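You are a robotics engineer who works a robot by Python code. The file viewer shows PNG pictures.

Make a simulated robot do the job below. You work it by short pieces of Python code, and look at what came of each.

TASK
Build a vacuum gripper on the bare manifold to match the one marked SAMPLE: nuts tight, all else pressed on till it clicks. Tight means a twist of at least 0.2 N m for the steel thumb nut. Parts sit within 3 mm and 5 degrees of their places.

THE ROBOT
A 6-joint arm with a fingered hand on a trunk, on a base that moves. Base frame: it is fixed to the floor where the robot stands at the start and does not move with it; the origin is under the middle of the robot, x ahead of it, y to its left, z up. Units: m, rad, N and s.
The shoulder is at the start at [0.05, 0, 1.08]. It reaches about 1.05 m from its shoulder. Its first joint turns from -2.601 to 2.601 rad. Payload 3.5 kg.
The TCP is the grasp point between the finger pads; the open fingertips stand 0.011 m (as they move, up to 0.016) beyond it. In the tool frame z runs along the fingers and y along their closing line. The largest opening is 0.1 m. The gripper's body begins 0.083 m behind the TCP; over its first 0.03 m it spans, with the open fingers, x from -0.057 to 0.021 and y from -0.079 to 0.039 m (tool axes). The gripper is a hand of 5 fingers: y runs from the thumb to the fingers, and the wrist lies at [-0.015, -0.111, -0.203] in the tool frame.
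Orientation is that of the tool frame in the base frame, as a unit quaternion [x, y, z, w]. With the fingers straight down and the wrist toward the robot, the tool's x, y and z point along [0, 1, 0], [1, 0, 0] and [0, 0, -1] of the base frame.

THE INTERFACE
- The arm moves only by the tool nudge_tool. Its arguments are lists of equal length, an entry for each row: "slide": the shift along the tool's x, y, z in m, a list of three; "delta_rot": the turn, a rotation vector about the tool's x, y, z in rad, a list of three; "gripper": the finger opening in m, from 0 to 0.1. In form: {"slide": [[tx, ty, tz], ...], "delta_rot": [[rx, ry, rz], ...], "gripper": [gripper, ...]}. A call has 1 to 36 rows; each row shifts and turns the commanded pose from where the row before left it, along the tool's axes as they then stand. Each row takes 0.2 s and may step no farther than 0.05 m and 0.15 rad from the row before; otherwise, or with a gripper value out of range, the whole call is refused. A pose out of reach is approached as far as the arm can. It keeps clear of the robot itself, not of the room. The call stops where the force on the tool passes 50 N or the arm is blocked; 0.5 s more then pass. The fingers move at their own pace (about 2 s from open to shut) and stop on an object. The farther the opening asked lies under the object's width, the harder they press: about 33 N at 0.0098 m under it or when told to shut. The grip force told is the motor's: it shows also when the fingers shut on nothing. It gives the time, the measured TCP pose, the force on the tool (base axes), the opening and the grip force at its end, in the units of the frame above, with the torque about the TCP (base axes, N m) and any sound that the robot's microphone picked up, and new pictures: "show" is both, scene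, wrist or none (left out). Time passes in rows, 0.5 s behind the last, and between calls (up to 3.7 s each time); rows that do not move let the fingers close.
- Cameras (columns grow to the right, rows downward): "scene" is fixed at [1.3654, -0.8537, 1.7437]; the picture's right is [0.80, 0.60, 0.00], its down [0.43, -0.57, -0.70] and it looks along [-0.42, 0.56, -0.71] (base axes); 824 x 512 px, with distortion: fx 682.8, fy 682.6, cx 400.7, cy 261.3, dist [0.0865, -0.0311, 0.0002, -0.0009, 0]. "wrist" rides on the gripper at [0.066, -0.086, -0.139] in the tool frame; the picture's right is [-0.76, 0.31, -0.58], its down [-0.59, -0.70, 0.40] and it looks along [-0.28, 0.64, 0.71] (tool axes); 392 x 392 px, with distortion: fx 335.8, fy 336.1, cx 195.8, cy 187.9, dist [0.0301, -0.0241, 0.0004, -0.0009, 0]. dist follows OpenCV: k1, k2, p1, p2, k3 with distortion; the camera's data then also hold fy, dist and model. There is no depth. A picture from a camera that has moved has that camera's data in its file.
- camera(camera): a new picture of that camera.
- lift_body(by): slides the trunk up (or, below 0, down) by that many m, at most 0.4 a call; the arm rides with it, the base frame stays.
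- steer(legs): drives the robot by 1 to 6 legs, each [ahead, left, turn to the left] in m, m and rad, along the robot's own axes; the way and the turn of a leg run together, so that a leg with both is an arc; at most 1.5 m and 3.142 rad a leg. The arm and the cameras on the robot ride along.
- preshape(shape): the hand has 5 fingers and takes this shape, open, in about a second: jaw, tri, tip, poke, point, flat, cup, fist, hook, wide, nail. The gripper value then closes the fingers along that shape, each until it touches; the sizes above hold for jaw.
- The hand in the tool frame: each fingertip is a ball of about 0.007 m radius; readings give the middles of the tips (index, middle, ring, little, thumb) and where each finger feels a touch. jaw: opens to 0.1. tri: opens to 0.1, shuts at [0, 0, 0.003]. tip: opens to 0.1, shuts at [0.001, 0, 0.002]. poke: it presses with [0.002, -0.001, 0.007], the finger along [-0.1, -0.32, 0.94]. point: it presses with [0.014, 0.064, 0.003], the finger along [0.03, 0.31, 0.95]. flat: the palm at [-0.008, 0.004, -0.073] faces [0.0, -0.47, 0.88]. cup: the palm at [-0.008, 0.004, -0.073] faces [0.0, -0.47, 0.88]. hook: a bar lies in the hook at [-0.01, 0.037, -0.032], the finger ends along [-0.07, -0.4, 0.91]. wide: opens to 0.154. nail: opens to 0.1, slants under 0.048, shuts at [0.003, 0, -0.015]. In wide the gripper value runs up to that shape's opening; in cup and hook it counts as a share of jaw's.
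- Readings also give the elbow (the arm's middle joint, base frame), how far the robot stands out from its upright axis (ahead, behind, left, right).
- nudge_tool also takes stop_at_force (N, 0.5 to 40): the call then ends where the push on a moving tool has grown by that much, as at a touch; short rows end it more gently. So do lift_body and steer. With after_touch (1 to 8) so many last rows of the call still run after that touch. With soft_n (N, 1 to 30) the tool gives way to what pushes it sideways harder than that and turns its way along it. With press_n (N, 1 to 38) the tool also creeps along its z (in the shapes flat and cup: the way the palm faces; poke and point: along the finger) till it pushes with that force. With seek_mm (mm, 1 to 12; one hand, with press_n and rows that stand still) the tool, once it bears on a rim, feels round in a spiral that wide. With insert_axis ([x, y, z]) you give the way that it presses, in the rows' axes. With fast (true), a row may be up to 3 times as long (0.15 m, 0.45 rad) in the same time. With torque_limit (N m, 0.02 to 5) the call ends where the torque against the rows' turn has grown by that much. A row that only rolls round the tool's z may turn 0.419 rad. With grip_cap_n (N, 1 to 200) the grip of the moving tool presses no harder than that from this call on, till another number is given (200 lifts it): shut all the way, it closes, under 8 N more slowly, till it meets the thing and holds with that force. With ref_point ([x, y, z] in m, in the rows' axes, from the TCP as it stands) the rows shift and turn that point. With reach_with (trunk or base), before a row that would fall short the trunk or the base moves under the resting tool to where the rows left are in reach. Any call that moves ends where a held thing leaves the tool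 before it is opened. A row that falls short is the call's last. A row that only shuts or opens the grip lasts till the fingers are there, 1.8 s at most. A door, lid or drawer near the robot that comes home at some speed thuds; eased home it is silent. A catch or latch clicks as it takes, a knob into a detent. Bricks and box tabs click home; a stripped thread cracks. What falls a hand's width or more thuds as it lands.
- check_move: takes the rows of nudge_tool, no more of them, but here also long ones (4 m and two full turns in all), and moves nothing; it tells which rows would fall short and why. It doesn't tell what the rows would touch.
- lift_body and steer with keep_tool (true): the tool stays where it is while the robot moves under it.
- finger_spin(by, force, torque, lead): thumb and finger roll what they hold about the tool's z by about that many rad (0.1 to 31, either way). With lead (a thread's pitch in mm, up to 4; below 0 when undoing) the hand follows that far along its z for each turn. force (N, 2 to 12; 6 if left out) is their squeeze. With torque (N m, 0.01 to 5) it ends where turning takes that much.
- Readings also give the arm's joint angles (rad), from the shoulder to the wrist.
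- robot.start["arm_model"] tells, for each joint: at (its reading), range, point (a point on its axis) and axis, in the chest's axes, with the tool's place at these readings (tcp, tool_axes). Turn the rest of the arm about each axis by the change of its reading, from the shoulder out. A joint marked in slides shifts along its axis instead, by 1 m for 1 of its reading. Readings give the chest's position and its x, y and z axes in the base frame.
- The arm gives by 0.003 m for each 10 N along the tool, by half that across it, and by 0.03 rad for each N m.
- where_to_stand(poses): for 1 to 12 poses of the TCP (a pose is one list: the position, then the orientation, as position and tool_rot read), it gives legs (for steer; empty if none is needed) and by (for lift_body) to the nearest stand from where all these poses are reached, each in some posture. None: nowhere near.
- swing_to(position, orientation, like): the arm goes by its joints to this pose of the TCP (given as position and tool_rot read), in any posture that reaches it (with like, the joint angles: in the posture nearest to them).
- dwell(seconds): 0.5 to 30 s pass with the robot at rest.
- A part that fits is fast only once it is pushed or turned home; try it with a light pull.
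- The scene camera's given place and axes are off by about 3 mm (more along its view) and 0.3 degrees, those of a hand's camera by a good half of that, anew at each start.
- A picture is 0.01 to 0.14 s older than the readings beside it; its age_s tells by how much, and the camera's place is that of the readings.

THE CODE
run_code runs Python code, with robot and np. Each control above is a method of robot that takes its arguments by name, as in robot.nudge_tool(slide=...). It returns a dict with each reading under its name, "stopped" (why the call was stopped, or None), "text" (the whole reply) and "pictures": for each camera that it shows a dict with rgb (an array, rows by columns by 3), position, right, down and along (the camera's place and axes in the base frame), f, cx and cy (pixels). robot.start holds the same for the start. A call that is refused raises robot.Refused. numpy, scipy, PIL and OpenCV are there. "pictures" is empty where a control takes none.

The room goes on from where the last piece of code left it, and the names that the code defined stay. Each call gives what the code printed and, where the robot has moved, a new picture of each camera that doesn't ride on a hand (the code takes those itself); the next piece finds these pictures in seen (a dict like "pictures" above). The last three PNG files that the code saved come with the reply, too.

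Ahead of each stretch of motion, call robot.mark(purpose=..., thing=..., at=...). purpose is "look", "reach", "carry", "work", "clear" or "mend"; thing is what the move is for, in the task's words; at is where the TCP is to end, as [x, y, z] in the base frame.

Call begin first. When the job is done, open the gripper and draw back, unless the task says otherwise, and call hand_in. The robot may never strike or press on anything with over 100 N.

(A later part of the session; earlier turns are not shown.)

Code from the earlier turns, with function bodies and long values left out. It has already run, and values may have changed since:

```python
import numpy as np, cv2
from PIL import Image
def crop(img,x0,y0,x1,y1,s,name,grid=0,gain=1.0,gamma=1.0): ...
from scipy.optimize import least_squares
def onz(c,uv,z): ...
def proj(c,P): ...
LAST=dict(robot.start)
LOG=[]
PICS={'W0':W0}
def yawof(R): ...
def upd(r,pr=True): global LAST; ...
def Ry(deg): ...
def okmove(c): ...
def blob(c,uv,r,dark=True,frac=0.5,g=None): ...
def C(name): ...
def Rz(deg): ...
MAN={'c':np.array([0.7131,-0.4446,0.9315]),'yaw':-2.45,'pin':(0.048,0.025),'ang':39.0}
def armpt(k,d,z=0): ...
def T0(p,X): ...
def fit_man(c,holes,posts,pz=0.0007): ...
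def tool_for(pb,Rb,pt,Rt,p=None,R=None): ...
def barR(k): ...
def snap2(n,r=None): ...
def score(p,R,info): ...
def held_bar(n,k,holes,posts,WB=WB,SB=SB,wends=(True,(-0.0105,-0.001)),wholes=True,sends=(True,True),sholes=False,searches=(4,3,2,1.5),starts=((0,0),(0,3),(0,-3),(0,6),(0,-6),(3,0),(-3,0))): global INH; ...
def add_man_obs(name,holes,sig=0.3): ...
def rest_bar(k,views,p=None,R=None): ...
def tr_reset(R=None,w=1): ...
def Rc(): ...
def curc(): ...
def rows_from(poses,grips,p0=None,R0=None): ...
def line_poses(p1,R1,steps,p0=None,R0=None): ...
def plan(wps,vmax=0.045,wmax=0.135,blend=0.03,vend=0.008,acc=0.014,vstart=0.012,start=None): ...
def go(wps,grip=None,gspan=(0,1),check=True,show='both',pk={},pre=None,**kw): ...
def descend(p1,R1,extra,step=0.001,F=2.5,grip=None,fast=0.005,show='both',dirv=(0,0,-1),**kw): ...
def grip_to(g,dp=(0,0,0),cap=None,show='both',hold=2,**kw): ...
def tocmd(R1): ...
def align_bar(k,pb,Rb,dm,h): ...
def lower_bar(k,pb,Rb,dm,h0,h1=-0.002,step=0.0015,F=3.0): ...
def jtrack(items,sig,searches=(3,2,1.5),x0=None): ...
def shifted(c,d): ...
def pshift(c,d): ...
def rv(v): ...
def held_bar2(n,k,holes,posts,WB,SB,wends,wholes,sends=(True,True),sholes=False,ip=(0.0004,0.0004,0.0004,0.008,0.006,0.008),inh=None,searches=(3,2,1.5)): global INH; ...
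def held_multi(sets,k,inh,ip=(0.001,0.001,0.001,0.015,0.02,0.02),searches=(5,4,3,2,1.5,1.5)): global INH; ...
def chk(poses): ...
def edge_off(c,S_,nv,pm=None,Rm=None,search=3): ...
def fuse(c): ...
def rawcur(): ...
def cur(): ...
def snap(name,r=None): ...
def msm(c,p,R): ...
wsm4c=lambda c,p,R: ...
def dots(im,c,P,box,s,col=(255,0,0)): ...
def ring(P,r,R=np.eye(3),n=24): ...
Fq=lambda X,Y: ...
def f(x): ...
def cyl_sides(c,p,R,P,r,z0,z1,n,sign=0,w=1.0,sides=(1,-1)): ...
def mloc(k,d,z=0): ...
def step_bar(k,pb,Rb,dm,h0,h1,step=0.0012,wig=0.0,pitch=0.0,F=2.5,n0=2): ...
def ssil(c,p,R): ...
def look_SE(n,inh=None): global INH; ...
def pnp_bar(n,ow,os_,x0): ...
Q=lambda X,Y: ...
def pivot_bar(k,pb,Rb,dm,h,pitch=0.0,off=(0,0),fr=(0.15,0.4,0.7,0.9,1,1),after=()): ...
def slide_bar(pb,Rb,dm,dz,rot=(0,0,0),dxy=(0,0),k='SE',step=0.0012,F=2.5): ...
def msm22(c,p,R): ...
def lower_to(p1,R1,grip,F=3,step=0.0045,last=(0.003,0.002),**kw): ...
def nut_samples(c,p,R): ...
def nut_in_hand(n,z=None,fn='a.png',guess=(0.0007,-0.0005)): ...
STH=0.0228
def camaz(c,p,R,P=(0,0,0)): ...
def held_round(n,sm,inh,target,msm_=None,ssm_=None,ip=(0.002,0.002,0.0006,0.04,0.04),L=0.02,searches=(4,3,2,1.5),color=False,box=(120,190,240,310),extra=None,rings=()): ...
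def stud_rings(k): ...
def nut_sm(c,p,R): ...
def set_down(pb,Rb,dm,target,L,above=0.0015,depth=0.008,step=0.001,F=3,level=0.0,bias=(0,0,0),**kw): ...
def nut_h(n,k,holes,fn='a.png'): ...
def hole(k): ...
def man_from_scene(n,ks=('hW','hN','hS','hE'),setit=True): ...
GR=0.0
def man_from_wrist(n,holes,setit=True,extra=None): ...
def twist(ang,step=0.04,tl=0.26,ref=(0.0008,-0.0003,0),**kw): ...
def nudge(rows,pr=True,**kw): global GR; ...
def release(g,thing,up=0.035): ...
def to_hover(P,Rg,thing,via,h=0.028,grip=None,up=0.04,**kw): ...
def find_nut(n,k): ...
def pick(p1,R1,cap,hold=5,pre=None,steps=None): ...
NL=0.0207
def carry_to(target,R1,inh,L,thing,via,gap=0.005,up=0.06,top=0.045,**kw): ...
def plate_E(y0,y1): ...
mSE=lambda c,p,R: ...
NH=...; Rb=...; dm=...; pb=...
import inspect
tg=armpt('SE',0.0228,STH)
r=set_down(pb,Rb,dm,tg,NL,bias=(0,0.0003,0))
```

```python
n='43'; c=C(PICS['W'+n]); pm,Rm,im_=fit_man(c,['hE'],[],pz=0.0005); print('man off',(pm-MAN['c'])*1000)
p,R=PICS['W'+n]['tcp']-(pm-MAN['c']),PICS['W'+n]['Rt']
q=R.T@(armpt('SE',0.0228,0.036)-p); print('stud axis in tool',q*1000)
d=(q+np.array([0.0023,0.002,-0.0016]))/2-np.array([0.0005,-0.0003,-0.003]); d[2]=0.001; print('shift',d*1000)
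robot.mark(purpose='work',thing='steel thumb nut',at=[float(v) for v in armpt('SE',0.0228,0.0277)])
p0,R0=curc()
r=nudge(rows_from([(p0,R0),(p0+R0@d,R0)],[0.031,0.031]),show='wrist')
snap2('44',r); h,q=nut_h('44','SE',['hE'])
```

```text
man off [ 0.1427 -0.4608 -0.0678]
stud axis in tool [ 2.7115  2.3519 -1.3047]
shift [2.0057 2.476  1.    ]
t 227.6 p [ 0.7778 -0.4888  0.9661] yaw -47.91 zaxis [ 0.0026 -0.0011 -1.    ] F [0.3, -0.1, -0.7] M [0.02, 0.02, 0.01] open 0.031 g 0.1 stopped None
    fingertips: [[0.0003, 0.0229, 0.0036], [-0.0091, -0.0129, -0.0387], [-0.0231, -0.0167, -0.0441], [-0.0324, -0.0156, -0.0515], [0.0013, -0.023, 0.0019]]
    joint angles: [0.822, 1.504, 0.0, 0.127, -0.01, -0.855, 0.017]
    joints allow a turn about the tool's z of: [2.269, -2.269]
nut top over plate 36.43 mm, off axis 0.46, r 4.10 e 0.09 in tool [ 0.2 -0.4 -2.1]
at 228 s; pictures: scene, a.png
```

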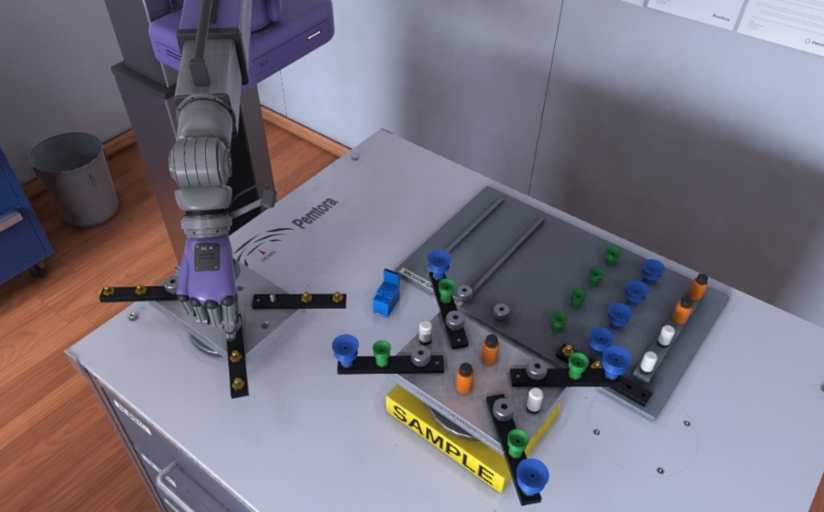

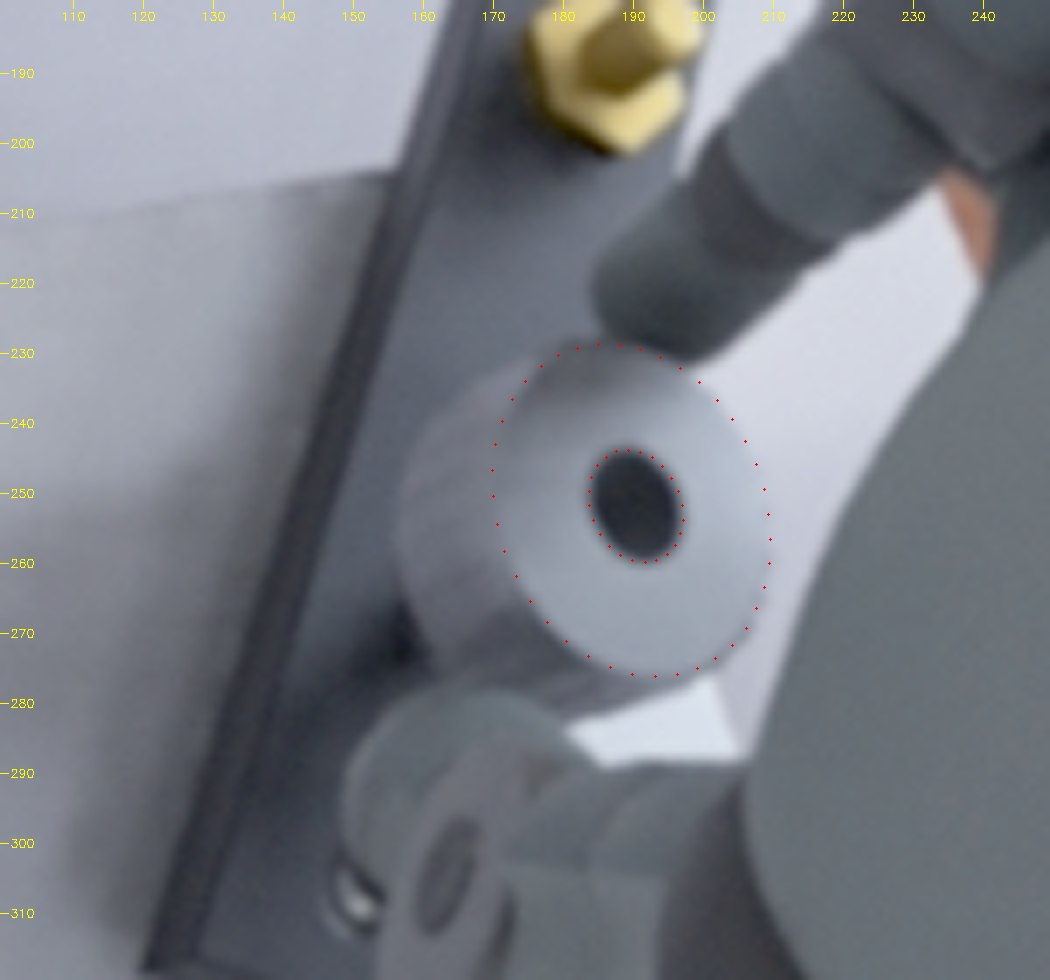

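```python
r=robot.finger_spin(by=20,force=6,lead=1.5); upd(r); tr_reset(); GR=float(r['opening'])
snap2('45'); h,q=nut_h('45','SE',['hE'])
```

```text
t 295.9 p [ 0.7802 -0.4881  0.9629] yaw -101.02 zaxis [ 0.002  -0.0002 -1.    ] F [0.2, -0.5, 0.8] M [-0.02, 0.0, 0.02] open 0.0266 g 0.1 stopped None
    mean force: [1.21, -0.62, 0.14]
    fingertips: [[0.0004, 0.0219, 0.0039], [-0.0077, -0.0124, -0.0341], [-0.0233, -0.0169, -0.0408], [-0.0319, -0.0154, -0.0492], [0.0004, -0.0218, 0.0031]]
    joint angles: [0.675, 1.504, 0.0, 0.171, -0.599, -1.23, 1.213]
    fingers rolled: 20.001
    strokes: 29
nut top over plate 31.54 mm, off axis 0.25, r 4.13 e 0.16 in tool [-2.6 -0.7 -1.4]
at 296 s; pictures: scene, a.png
```

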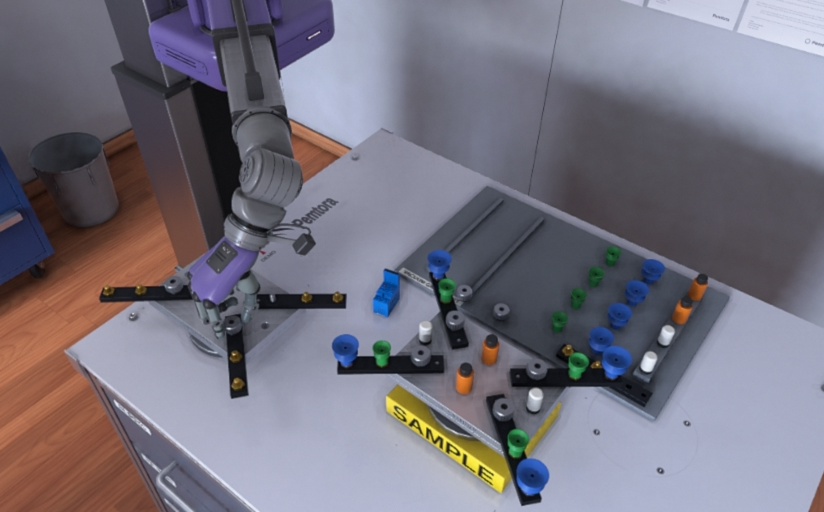

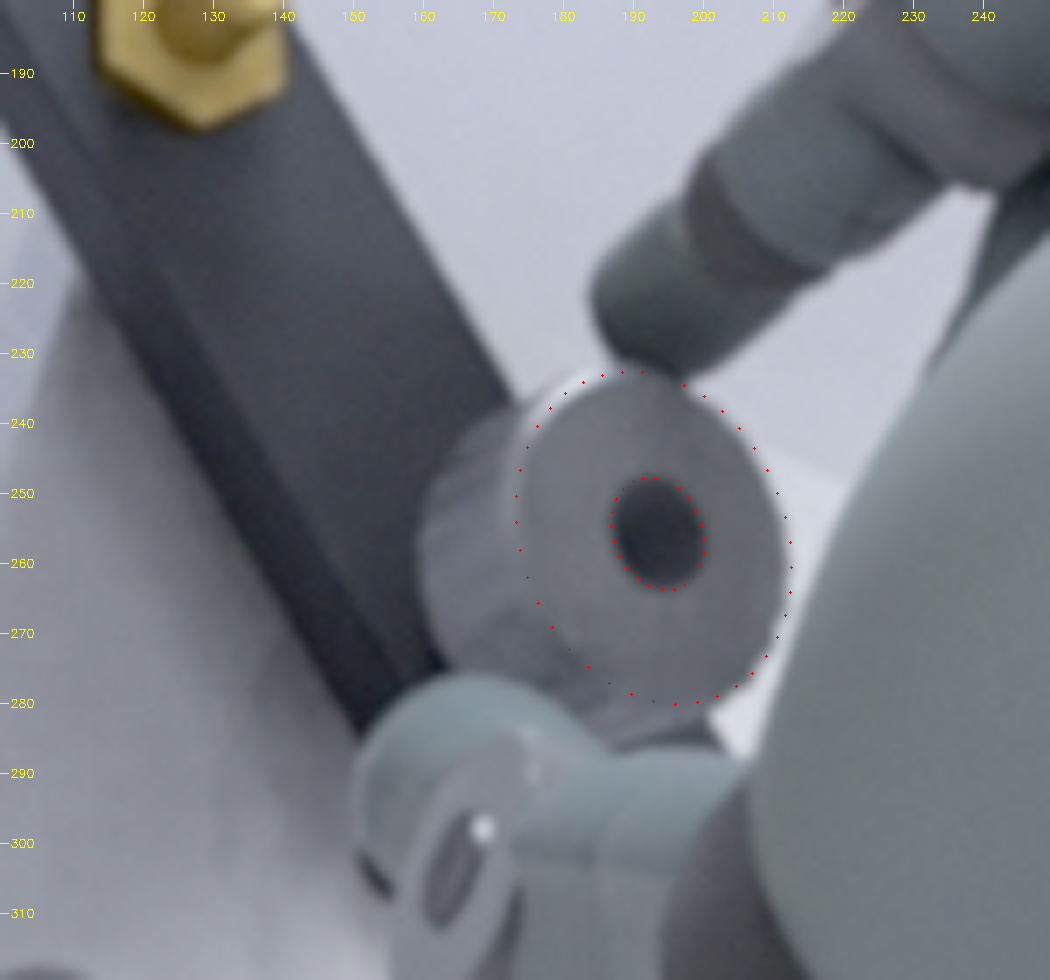

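```python
print(LAST['text'])
n='45'; c=C(PICS['W'+n])
pts={k:hole(k) for k in ('hS','hE','hN','hW')}; pts['g']=armpt('SE',0.075,0.01); pts['b']=armpt('SE',0.123,0.01); pts['pin']=armpt('SE',0,0.01)
im=crop(c['rgb'],0,0,392,392,3,'b.png',20,gamma=0.7)
for k,P in pts.items(): dots(im,c,ring(P,0.0064),(0,0,392,392),3)
Image.fromarray(im).save('b.png')
man_from_scene('45',('hN','hE'),setit=False)
```

```text
clock: 295.9
position: [0.7802, -0.4881, 0.9629]
tool_rot: [0.995, -0.096, 0.001, 0.0]
ft_force: [0.2, -0.5, 0.8]
mean force: [1.21, -0.62, 0.14]
moment: [-0.02, 0.0, 0.02]
opening: 0.0266
grasp_force: 0.1
shape: tip
fingertips: [[0.0004, 0.0219, 0.0039], [-0.0077, -0.0124, -0.0341], [-0.0233, -0.0169, -0.0408], [-0.0319, -0.0154, -0.0492], [0.0004, -0.0218, 0.0031]]
joint angles: [0.675, 1.504, 0.0, 0.171, -0.599, -1.23, 1.213]
elbow: [0.71, -0.3124, 1.1734]
trunk travel left (down, up): [-0.704, 0.006]
robot x, y, heading: [0.2309, 0.0273, -0.003]
stands out: [0.655, 0.342, 0.31, 0.559]
chest position: [0.231, 0.0299, 1.2092]
chest axes: [[1.0, -0.0002, -0.0006], [0.0002, 1.0, 0.0004], [0.0006, -0.0004, 1.0]]
fingers rolled: 20.001
strokes: 29
manifold [ 0.7185 -0.4654 10.7668] moved [  6.2 -18.8] 11.74 res [-4.5  0.6  4.5 -0.6]
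at 296 s; pictures: b.png
```

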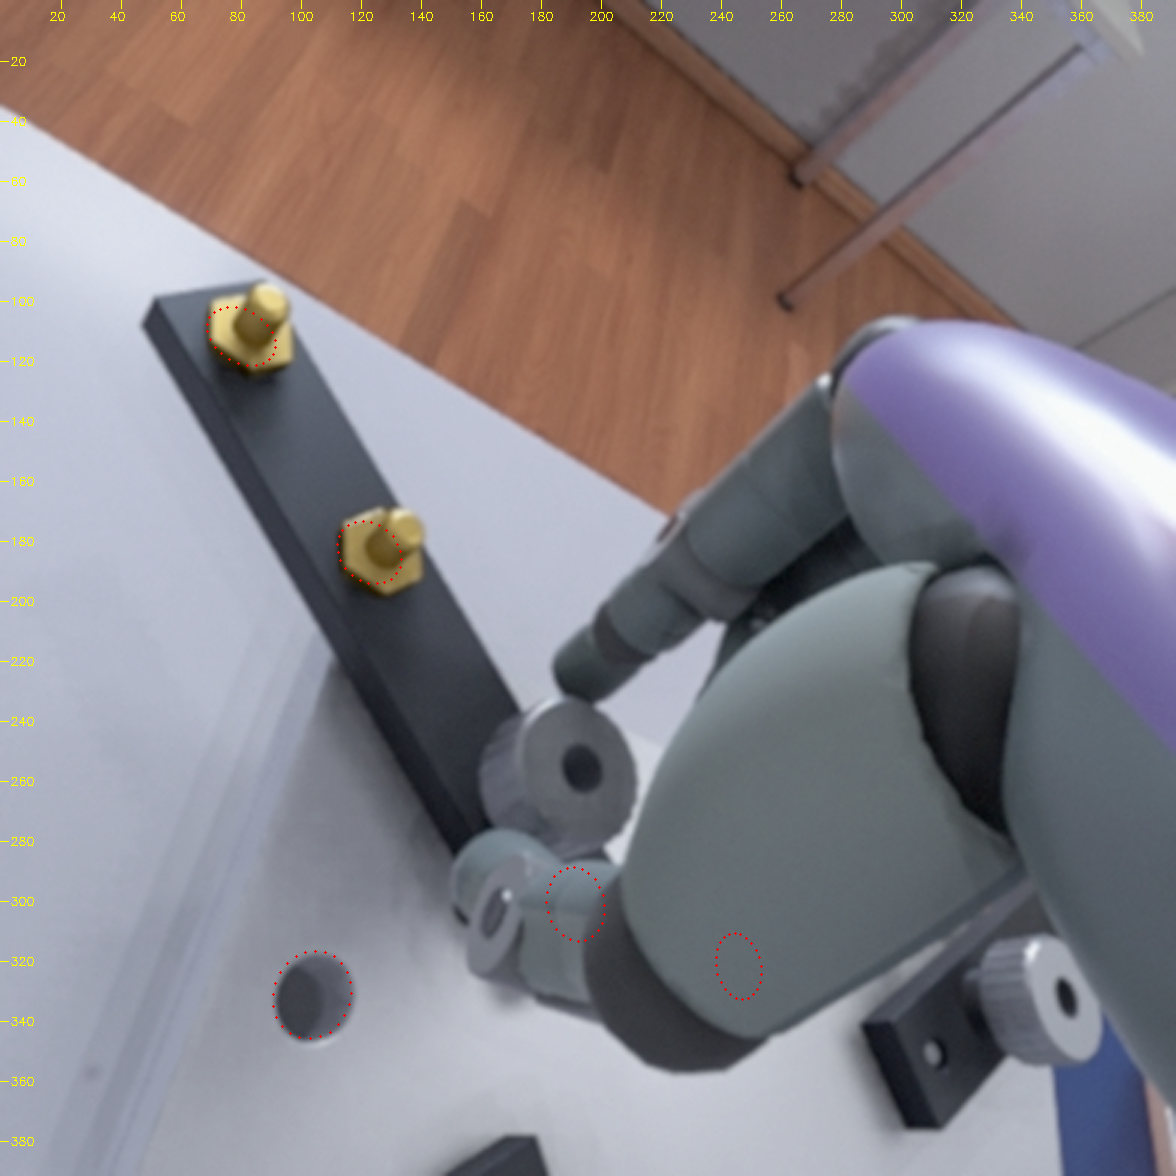

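```python
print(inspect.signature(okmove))
n='45'; p,R=PICS['W'+n]['tcp'],PICS['W'+n]['Rt']
A=p+R@q   # nut top centre in the hand's own reckoning
print(A, armpt('SE',0.0228,0.0315))
def about(A,yaw,off=(0.0008,-0.0003,-0.003)):
    R1=Ry(yaw); return (A-R1@np.array(off),R1)
for y in (30,10,-140,-160,-175):
    print(y,chk([about(A,(y-101)/2),about(A,y)]))
```

```text
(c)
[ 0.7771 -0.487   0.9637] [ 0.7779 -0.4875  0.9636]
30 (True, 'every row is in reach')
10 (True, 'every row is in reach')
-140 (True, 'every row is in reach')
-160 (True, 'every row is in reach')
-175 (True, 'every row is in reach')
at 296 s; pictures: scene
```

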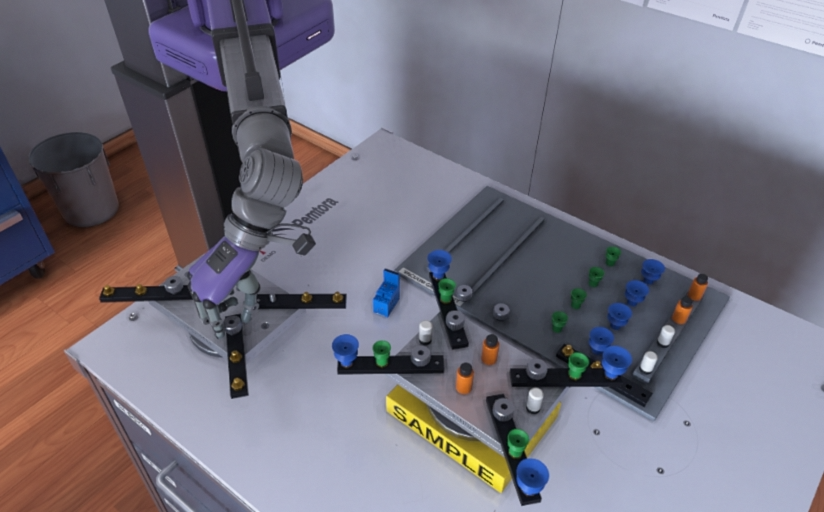

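```python
def about(A,yaw,off=(0.0008,-0.0003,-0.003)):
    R1=tocmd(Ry(yaw)); return (A-R1@np.array(off),R1)
def swing_back(A,yaw1,g=0.034,dstep=8.0,show='both'):
    p0,R0=curc(); y0=yawof(cur()[1]); n=int(np.ceil(abs(yaw1-y0)/dstep))+1
    w=np.ones(n); w[0]=w[-1]=0.5; s=np.cumsum(w)/w.sum()
    poses=[about(A,y0+(yaw1-y0)*a) for a in s]; gs=[g]*n
    rows=rows_from(poses,gs); c=robot.check_move(**rows)
    if not okmove(c): print('NOT MOVED',c['text']); raise RuntimeError
    return nudge(rows,show=show)
robot.mark(purpose='work',thing='steel thumb nut',at=[float(v) for v in armpt('SE',0.0228,0.0277)])
r=swing_back(A+[0.0003,-0.0002,-0.0003],0)
snap2('46',r); h,q=nut_h('46','SE',['hE'])
```

```text
t 299.2 p [ 0.7789 -0.49    0.9604] yaw 0.00 zaxis [ 0.0014 -0.0042 -1.    ] F [0.5, 0.6, -0.6] M [0.01, 0.0, 0.04] open 0.0293 g 0.0 stopped None
    fingertips: [[-0.0002, 0.0239, 0.004], [-0.0087, -0.0116, -0.0319], [-0.0233, -0.0169, -0.0408], [-0.0319, -0.0154, -0.0492], [-0.0001, -0.0247, 0.0027]]
    joint angles: [0.942, 1.503, 0.0, 0.18, 0.562, -1.148, -1.087]
    joints allow a turn about the tool's z of: [3.142, -1.571]
nut top over plate 30.67 mm, off axis 0.18, r 4.08 e 0.18 in tool [ 2.1 -1.  -2.2]
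at 299 s; pictures: scene, a.png
```

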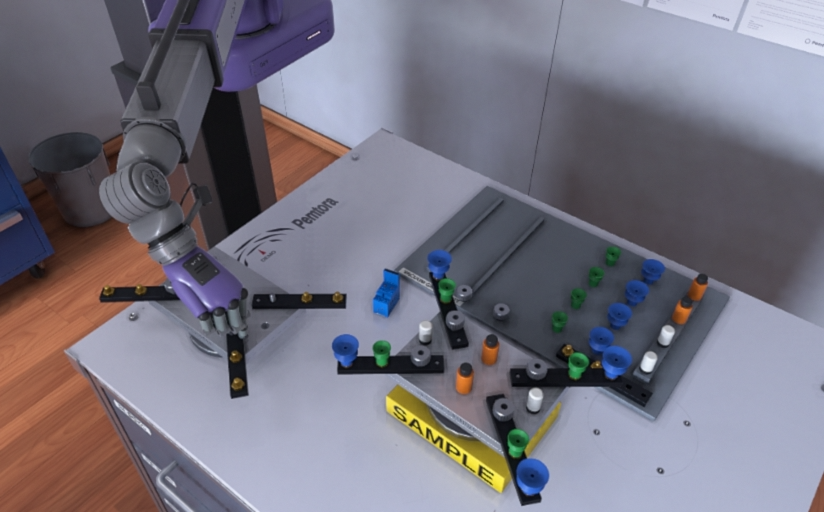

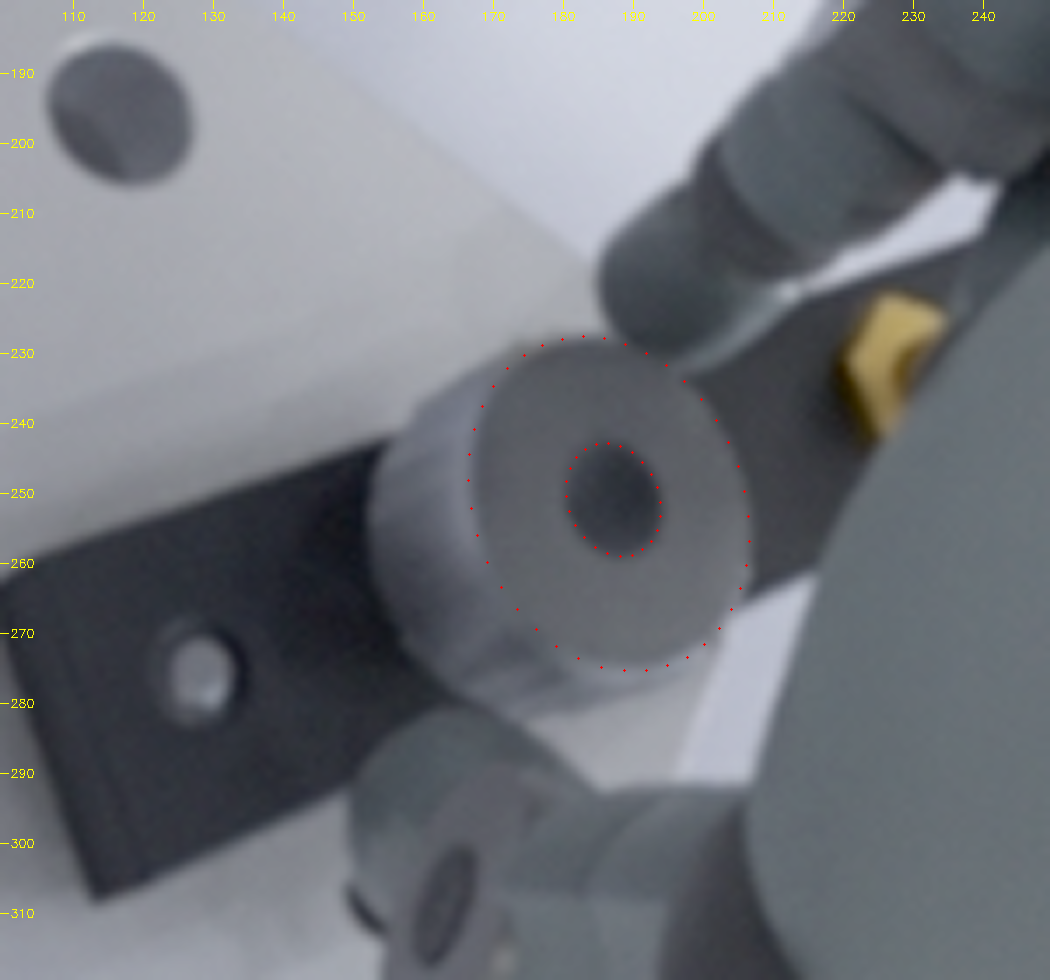

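```python
R=cur()[1]; dp=R@(q-np.array([0.0008,-0.0003,-0.003]))
r=grip_to(0.0,dp,cap=24,hold=5,show='none')
r=twist(1.44,step=0.04,tl=0.26,stop_at_force=7)
snap2('47',r); h,q=nut_h('47','SE',['hE'])
```

```text
t 301.1 p [ 0.7762 -0.4886  0.9599] yaw -0.16 zaxis [ 0.0014 -0.0014 -1.    ] F [-2.3, -1.3, -0.1] M [-0.03, -0.03, -0.04] open 0.0221 g 24.0 stopped None
    mean force: [-1.6, -0.83, 0.04]
    fingertips: [[0.0016, 0.0175, 0.0028], [-0.0076, -0.0166, -0.0446], [-0.0227, -0.02, -0.0513], [-0.0312, -0.0179, -0.0601], [0.0004, -0.016, 0.0022]]
    touch: [[0.0017, 0.0132, 0.0037], -, -, -, [-0.0003, -0.0125, 0.0016]]
    joint angles: [0.942, 1.501, 0.0, 0.178, 0.562, -1.143, -1.086]
    joints allow a turn about the tool's z of: [3.142, -1.571]
t 305.2 p [ 0.7795 -0.4852  0.9582] yaw -27.07 zaxis [ 0.0024  0.0038 -1.    ] F [14.2, 0.9, 0.4] M [-0.1, -0.07, -0.02] open 0.0216 g 24.3 stopped stopped in row 13: the torque grew by the amount asked; the commanded pose is now the measured one
    fingertips: [[0.0013, 0.0149, 0.0024], [-0.008, -0.0147, -0.0497], [-0.022, -0.0192, -0.0562], [-0.0323, -0.0174, -0.0635], [0.0139, -0.0067, -0.0024]]
    touch: [[-0.0003, 0.011, 0.0029], -, -, -, [0.0096, -0.0055, -0.0026]]
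    joint angles: [0.885, 1.496, 0.0, 0.141, 0.316, -0.916, -0.529]
    joints allow a turn about the tool's z of: [2.618, -2.094]
    stopped in row 13: the torque grew by the amount asked; the commanded pose is now the measured one
code18:13: RuntimeWarning: divide by zero encountered in divide
  gr=gaussian_filter1d(gr,3,axis=1); j=gr.argmax(1); w=np.clip(gr.max(1),0,None); w=np.minimum(w/np.median(w),1)*((j>0)&(j<len(t)-1))
code18:13: RuntimeWarning: invalid value encountered in divide
  gr=gaussian_filter1d(gr,3,axis=1); j=gr.argmax(1); w=np.clip(gr.max(1),0,None); w=np.minimum(w/np.median(w),1)*((j>0)&(j<len(t)-1))
nut top over plate 30.90 mm, off axis 0.47, r 4.11 e 0.14 in tool [-2.2 -0.3 -3.6]
at 305 s; pictures: scene, a.png
```

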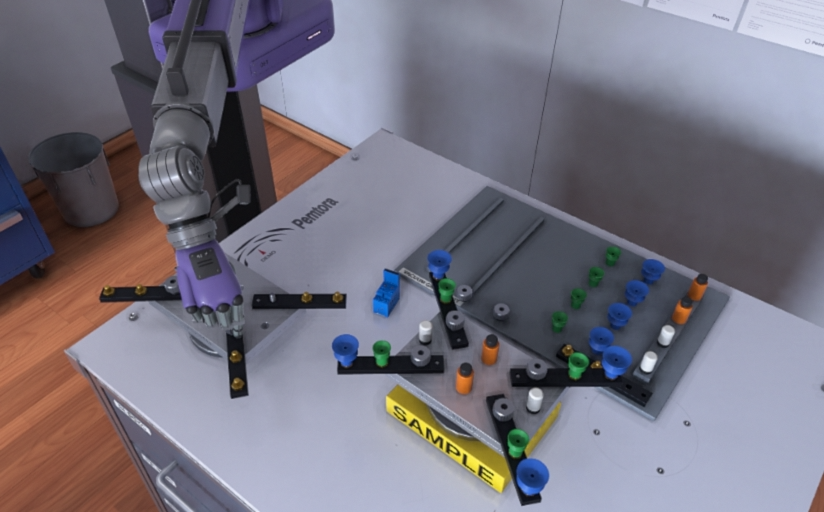

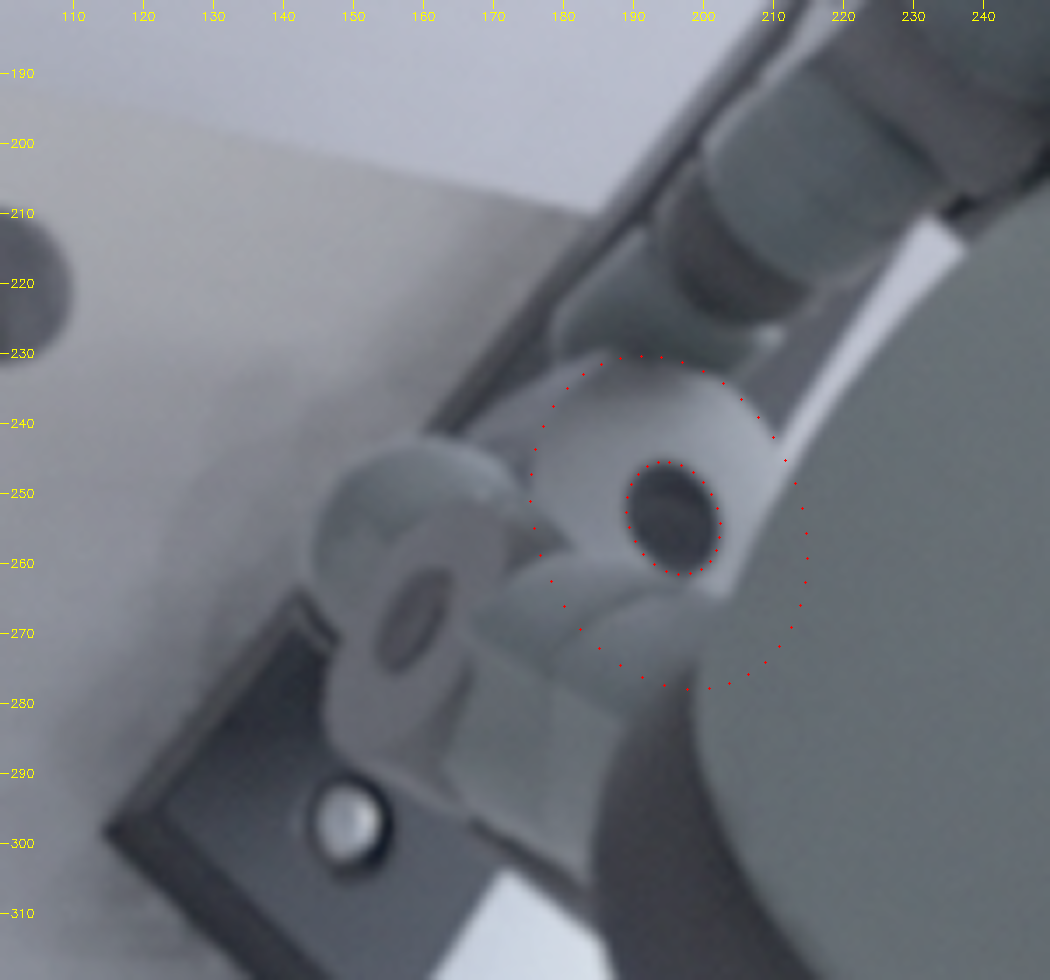

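```python
robot.mark(purpose='mend',thing='steel thumb nut',at=[float(v) for v in armpt('SE',0.0228,0.0277)])
r=grip_to(0.036,hold=1,show='both'); tr_reset()
snap2('48',r); h,q=nut_h('48','SE',['hE']); man_from_wrist('48',['hE'],extra=lambda c,p,R:plate_E(-0.03,0.04))
crop(PICS['W48']['rgb'],0,0,392,392,2,'b.png',20,gamma=0.7);
```

```text
t 308.2 p [ 0.7778 -0.487   0.9597] yaw -27.17 zaxis [ 0.0024  0.0038 -1.    ] F [-0.5, -0.2, -0.2] M [0.04, -0.02, -0.02] open 0.0387 g 0.1 stopped None
    mean force: [9.51, -1.21, 2.62]
    fingertips: [[-0.0004, 0.0249, 0.0037], [-0.0088, -0.0121, -0.0324], [-0.0241, -0.0164, -0.0409], [-0.033, -0.0159, -0.0487], [0.0001, -0.0254, 0.0029]]
    touch: [-, -, -, -, [-0.0013, -0.0189, 0.0028]]
    joint angles: [0.885, 1.496, 0.0, 0.141, 0.314, -0.915, -0.527]
    joints allow a turn about the tool's z of: [2.618, -2.094]
nut top over plate 34.11 mm, off axis 0.13, r 4.09 e 0.27 in tool [-1.6  1.3 -7.3]
wrist: manifold off by [ 1.1 -0.   0. ] 0.0 rms 0.02
at 308 s; pictures: scene, a.png, b.png
```

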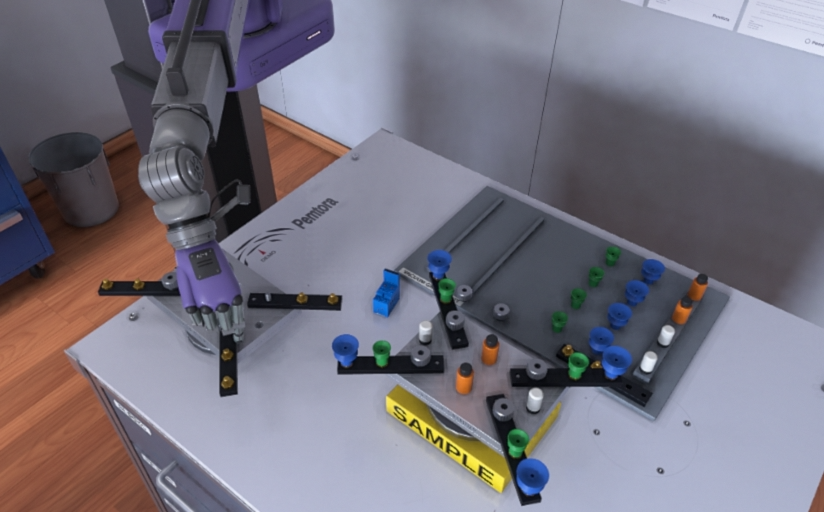

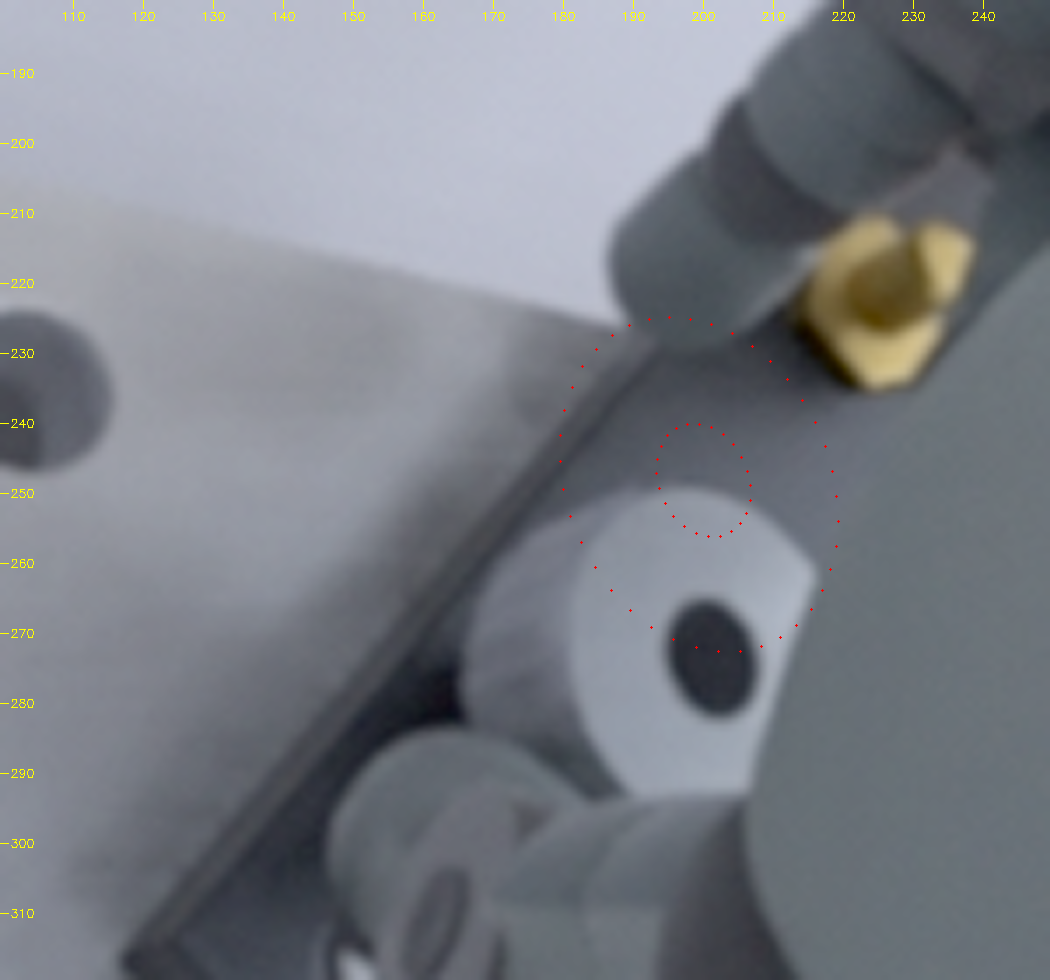

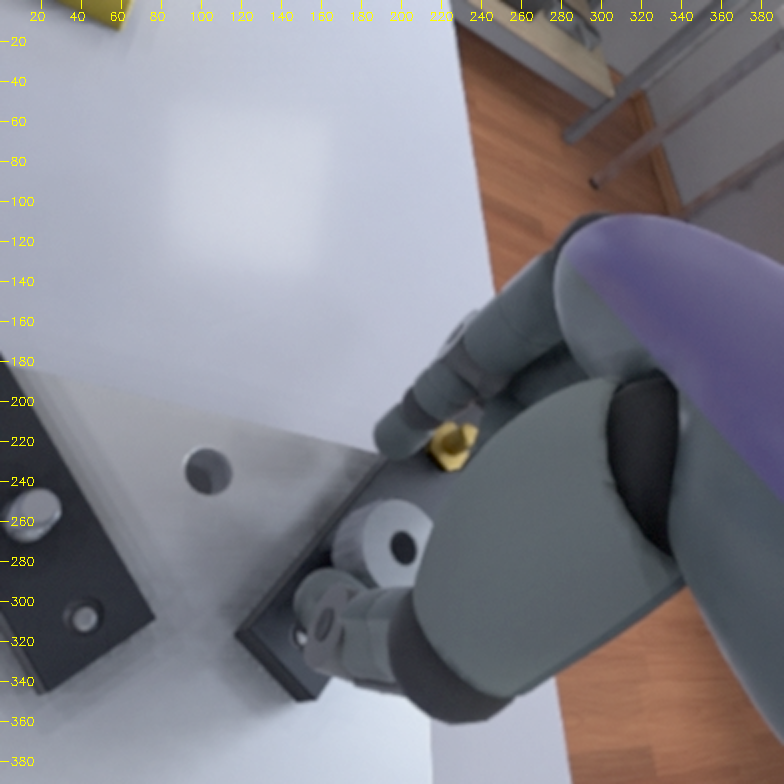

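```python
def goldpos(n,uv,r=8):
    im=PICS['S'+n]['rgb'].astype(np.float32); g=im[...,0]+im[...,1]*0.5-1.5*im[...,2]
    u,v=uv
    for it in range(6):
        xs=np.arange(-r,r+1e-6,0.25); X,Y=np.meshgrid(xs,xs)
        s=cv2.remap(g,(X+u).astype(np.float32),(Y+v).astype(np.float32),cv2.INTER_CUBIC); w=np.clip(s-35,0,40)*(np.hypot(X,Y)<r)
        if w.sum()<1: return None
        u+=(w*X).sum()/w.sum(); v+=(w*Y).sum()/w.sum()
    return (u,v)
def man_move(n0,n1,keys,z=0.014):
    P=[];Q=[]
    for k,d in keys:
        c=C('S'+n0); uv=proj(c,armpt(k,d,z))[0]; a=goldpos(n0,uv,9); b=goldpos(n1,a,13); b=goldpos(n1,b,9)
        P.append(onz(c,a,MAN['c'][2]+z)[:2]); Q.append(onz(c,b,MAN['c'][2]+z)[:2])
    P=np.array(P)-MAN['c'][:2];Q=np.array(Q)-MAN['c'][:2]
    s=least_squares(lambda x:(P@Rz(x[2])[:2,:2].T+x[:2]-Q).ravel()*1000,[0,0,0],x_scale=[1e-3,1e-3,1]); print('moved',np.round(s.x[:2]*1000,2),round(s.x[2],2),'res',np.round(s.fun,1)); return s.x
keys=[('SW',0.075),('SW',0.123),('NE',0.075),('NE',0.123),('SE',0.075),('SE',0.123)]
x=man_move('46','48',keys)
MANH=[dict(MAN)]
MAN['c']=MAN['c']+[x[0],x[1],0]; MAN['yaw']=MAN['yaw']+x[2]; print(MAN)
man_from_wrist('48',['hE'],extra=lambda c,p,R:plate_E(-0.03,0.04))
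h,q=nut_h('48','SE',['hE'])
```

```text
moved [-10.85   2.07] -3.67 res [ 5.2 -3.7  6.   3.8 -2.   0.3 -1.  -0.9 -3.7  0.4 -4.5  0.1]
{'c': array([ 0.7015, -0.4445,  0.9321]), 'yaw': np.float64(-4.644185196550186), 'pin': (0.0485, 0.0255), 'ang': 39.0}
wrist: manifold off by [ 2.2 -0.  -0.1] 0.05 rms 0.10
nut top over plate 31.72 mm, off axis 0.02, r 4.12 e 0.10 in tool [-8.3 -8.6 -4.7]
at 308 s; pictures: a.png
```

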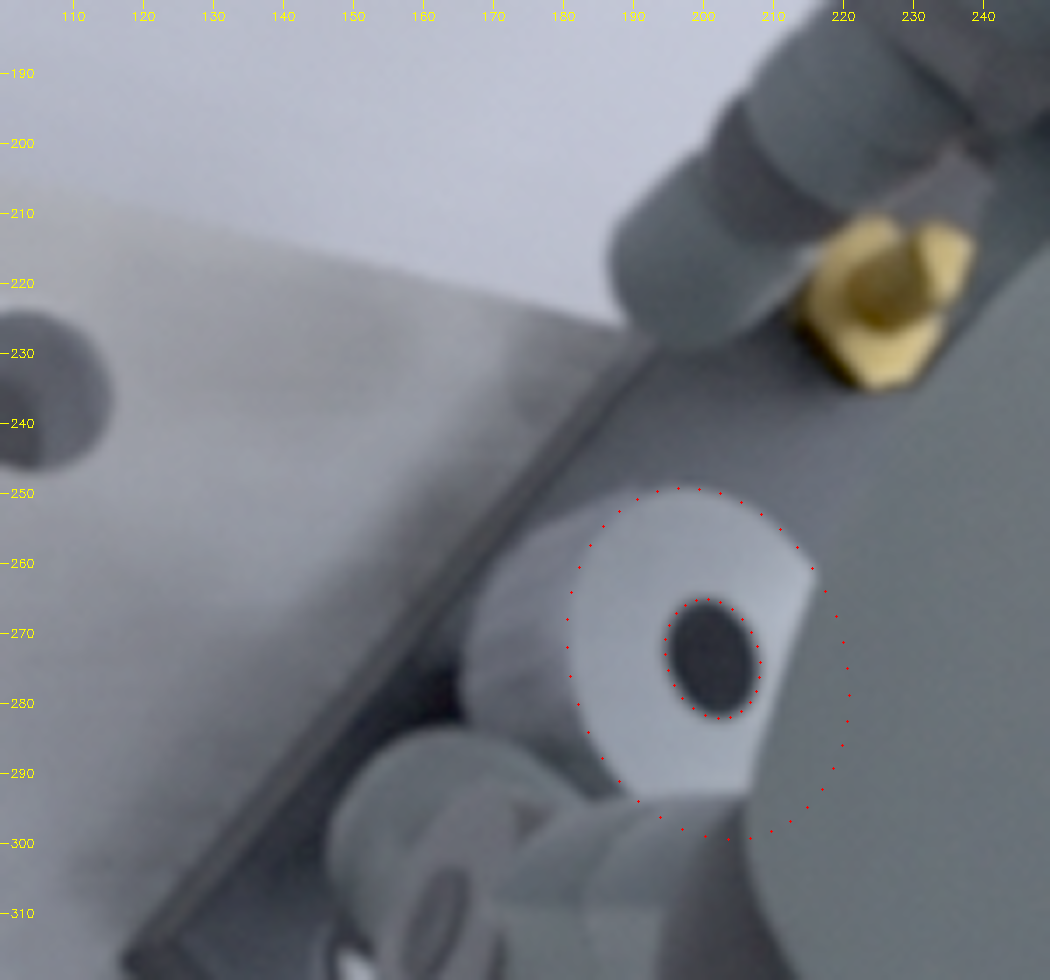

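```python
MAN.update(MANH[0])
x=man_move('46','48',keys[2:])
MAN['c']=MAN['c']+[x[0],x[1],0]; MAN['yaw']=MAN['yaw']+x[2]; print(MAN)
man_from_wrist('48',['hE'],extra=lambda c,p,R:plate_E(-0.03,0.04))
h,q=nut_h('48','SE',['hE'])
c=C('S48'); print(onz(c,blob(PICS['S48'],proj(c,hole('hE'))[0],6.5),MAN['c'][2])-hole('hE'))
c=C(PICS['W48']); box=(0,150,260,392); im=crop(c['rgb'],*box,4,'b.png',20,gamma=0.7)
dots(im,c,ring(hole('hE'),0.0064),box,4)
for k in ('NE',):
    dots(im,c,ring(armpt(k,0,0.0095),0.003),box,4); dots(im,c,ring(armpt(k,0.0228,STH),0.0035),box,4)
dots(im,c,ring(armpt('SE',0.075,0.013),0.008),box,4)
Image.fromarray(im).save('b.png')
```

```text
moved [-8.2   0.12] -2.76 res [-0.3  0.1  0.2 -0.4  0.2 -0.  -0.1  0.3]
{'c': array([ 0.7042, -0.4464,  0.9321]), 'yaw': np.float64(-3.738784126319546), 'pin': (0.0485, 0.0255), 'ang': 39.0}
wrist: manifold off by [-0.4  1.2 -0.2] -0.39 rms 0.12
nut top over plate 31.04 mm, off axis 0.44, r 4.12 e 0.10 in tool [-8.7 -8.1 -4. ]
[ 0.0001 -0.0005  0.    ]
at 308 s; pictures: a.png, b.png
```

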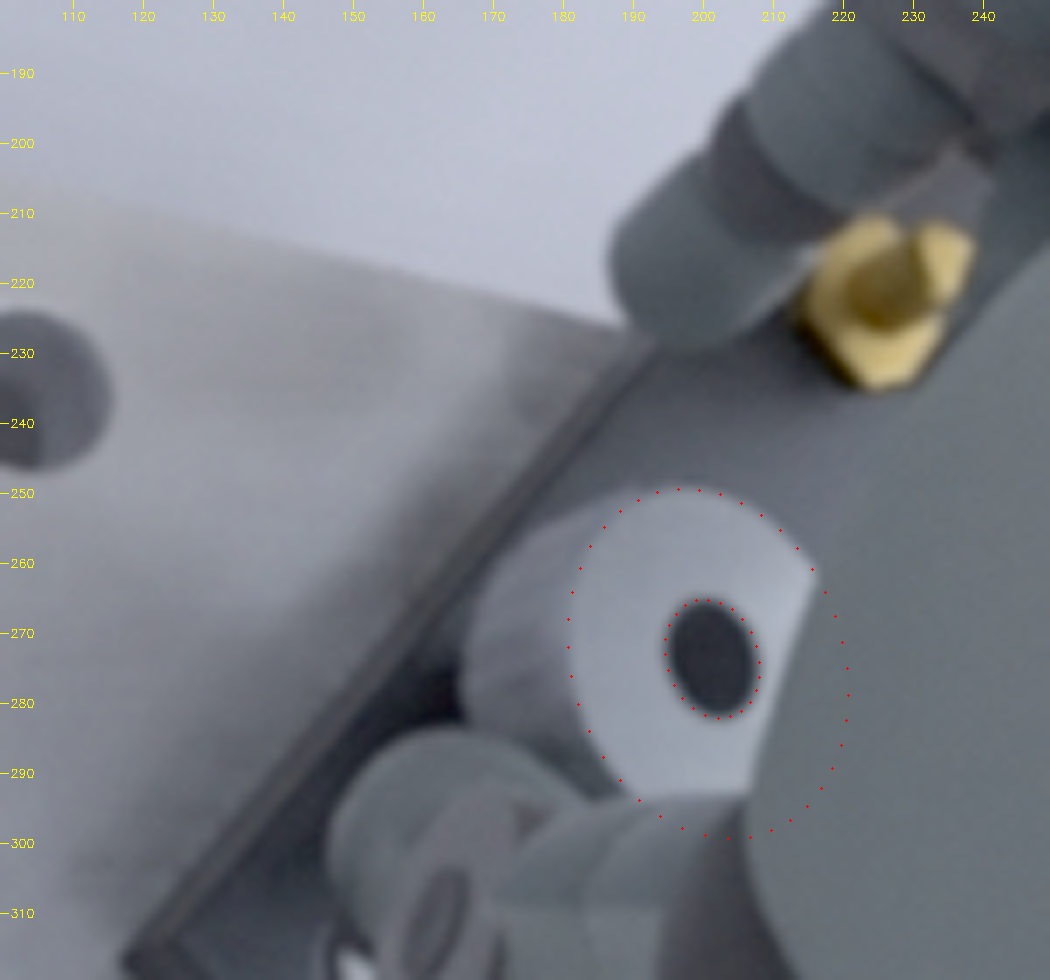

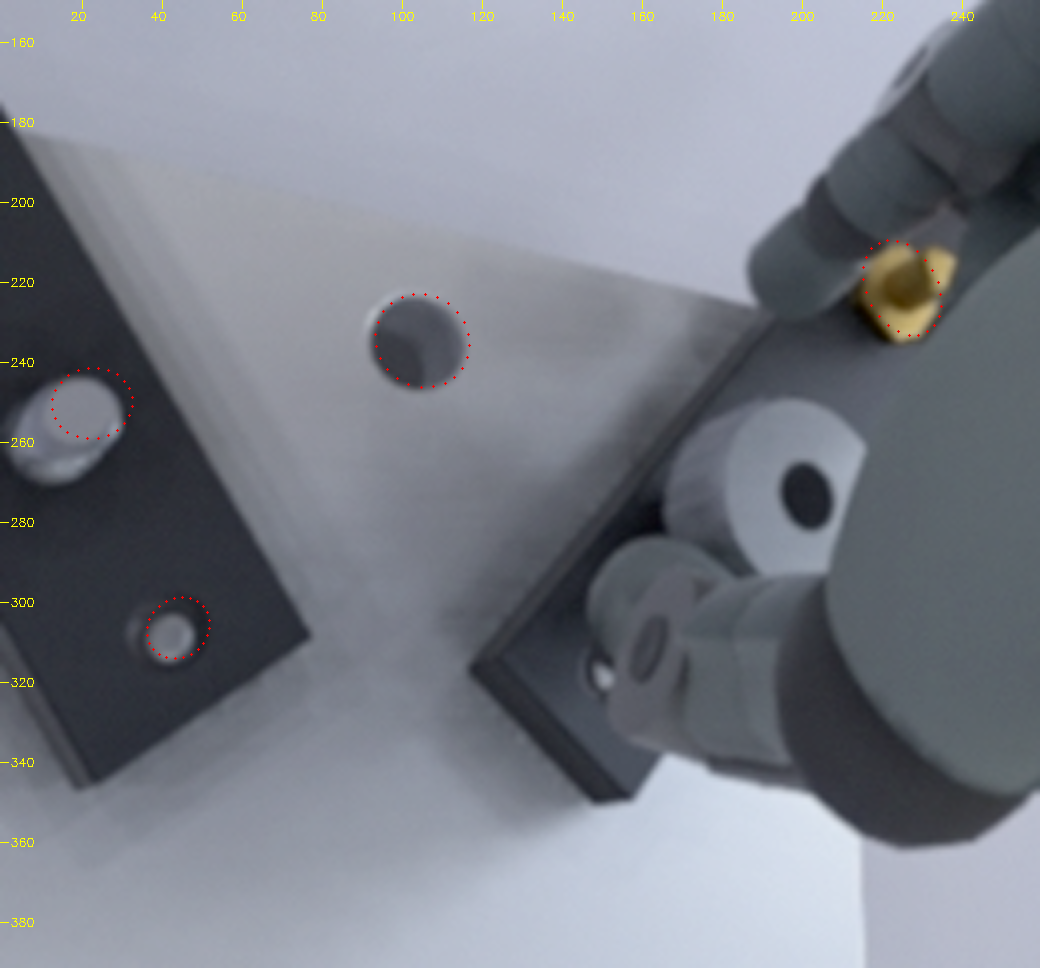

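```python
MAN['c']=MAN['c']+[-0.0002,0.0003,0]; MAN['yaw']-=0.2
n='48'; p,R=PICS['W'+n]['tcp'],PICS['W'+n]['Rt']; A=p+R@q; print(A)
p0,R0=curc(); p1,R1=about(A,-36,off=(0.0009,-0.0003,-0.0035))
poses=line_poses(p1,R1,[1,1.3,1,0.5]); poses+=[poses[-1]]
robot.mark(purpose='mend',thing='steel thumb nut',at=[float(v) for v in p1])
r=nudge(rows_from(poses,[0.036,0.036,0.036,0.032,0.032]),show='both')
snap2('49',r); h,q=nut_h('49','SE',['hE'])
```

```text
[ 0.7668 -0.4901  0.9629]
t 309.9 p [ 0.7655 -0.495   0.9588] yaw -36.25 zaxis [-0.0026 -0.0081 -1.    ] F [-0.3, 0.5, -1.1] M [0.02, -0.05, 0.02] open 0.0338 g 0.1 stopped None
    fingertips: [[-0.0002, 0.0236, 0.0043], [-0.0088, -0.0121, -0.0324], [-0.0241, -0.0164, -0.0409], [-0.033, -0.0159, -0.0487], [0.0003, -0.0236, 0.0033]]
    joint angles: [0.88, 1.496, 0.0, 0.129, 0.187, -0.867, -0.325]
    joints allow a turn about the tool's z of: [2.443, -2.094]
nut top over plate 30.97 mm, off axis 0.29, r 4.09 e 0.10 in tool [ 4.  -0.2 -3.7]
at 310 s; pictures: scene, a.png
```

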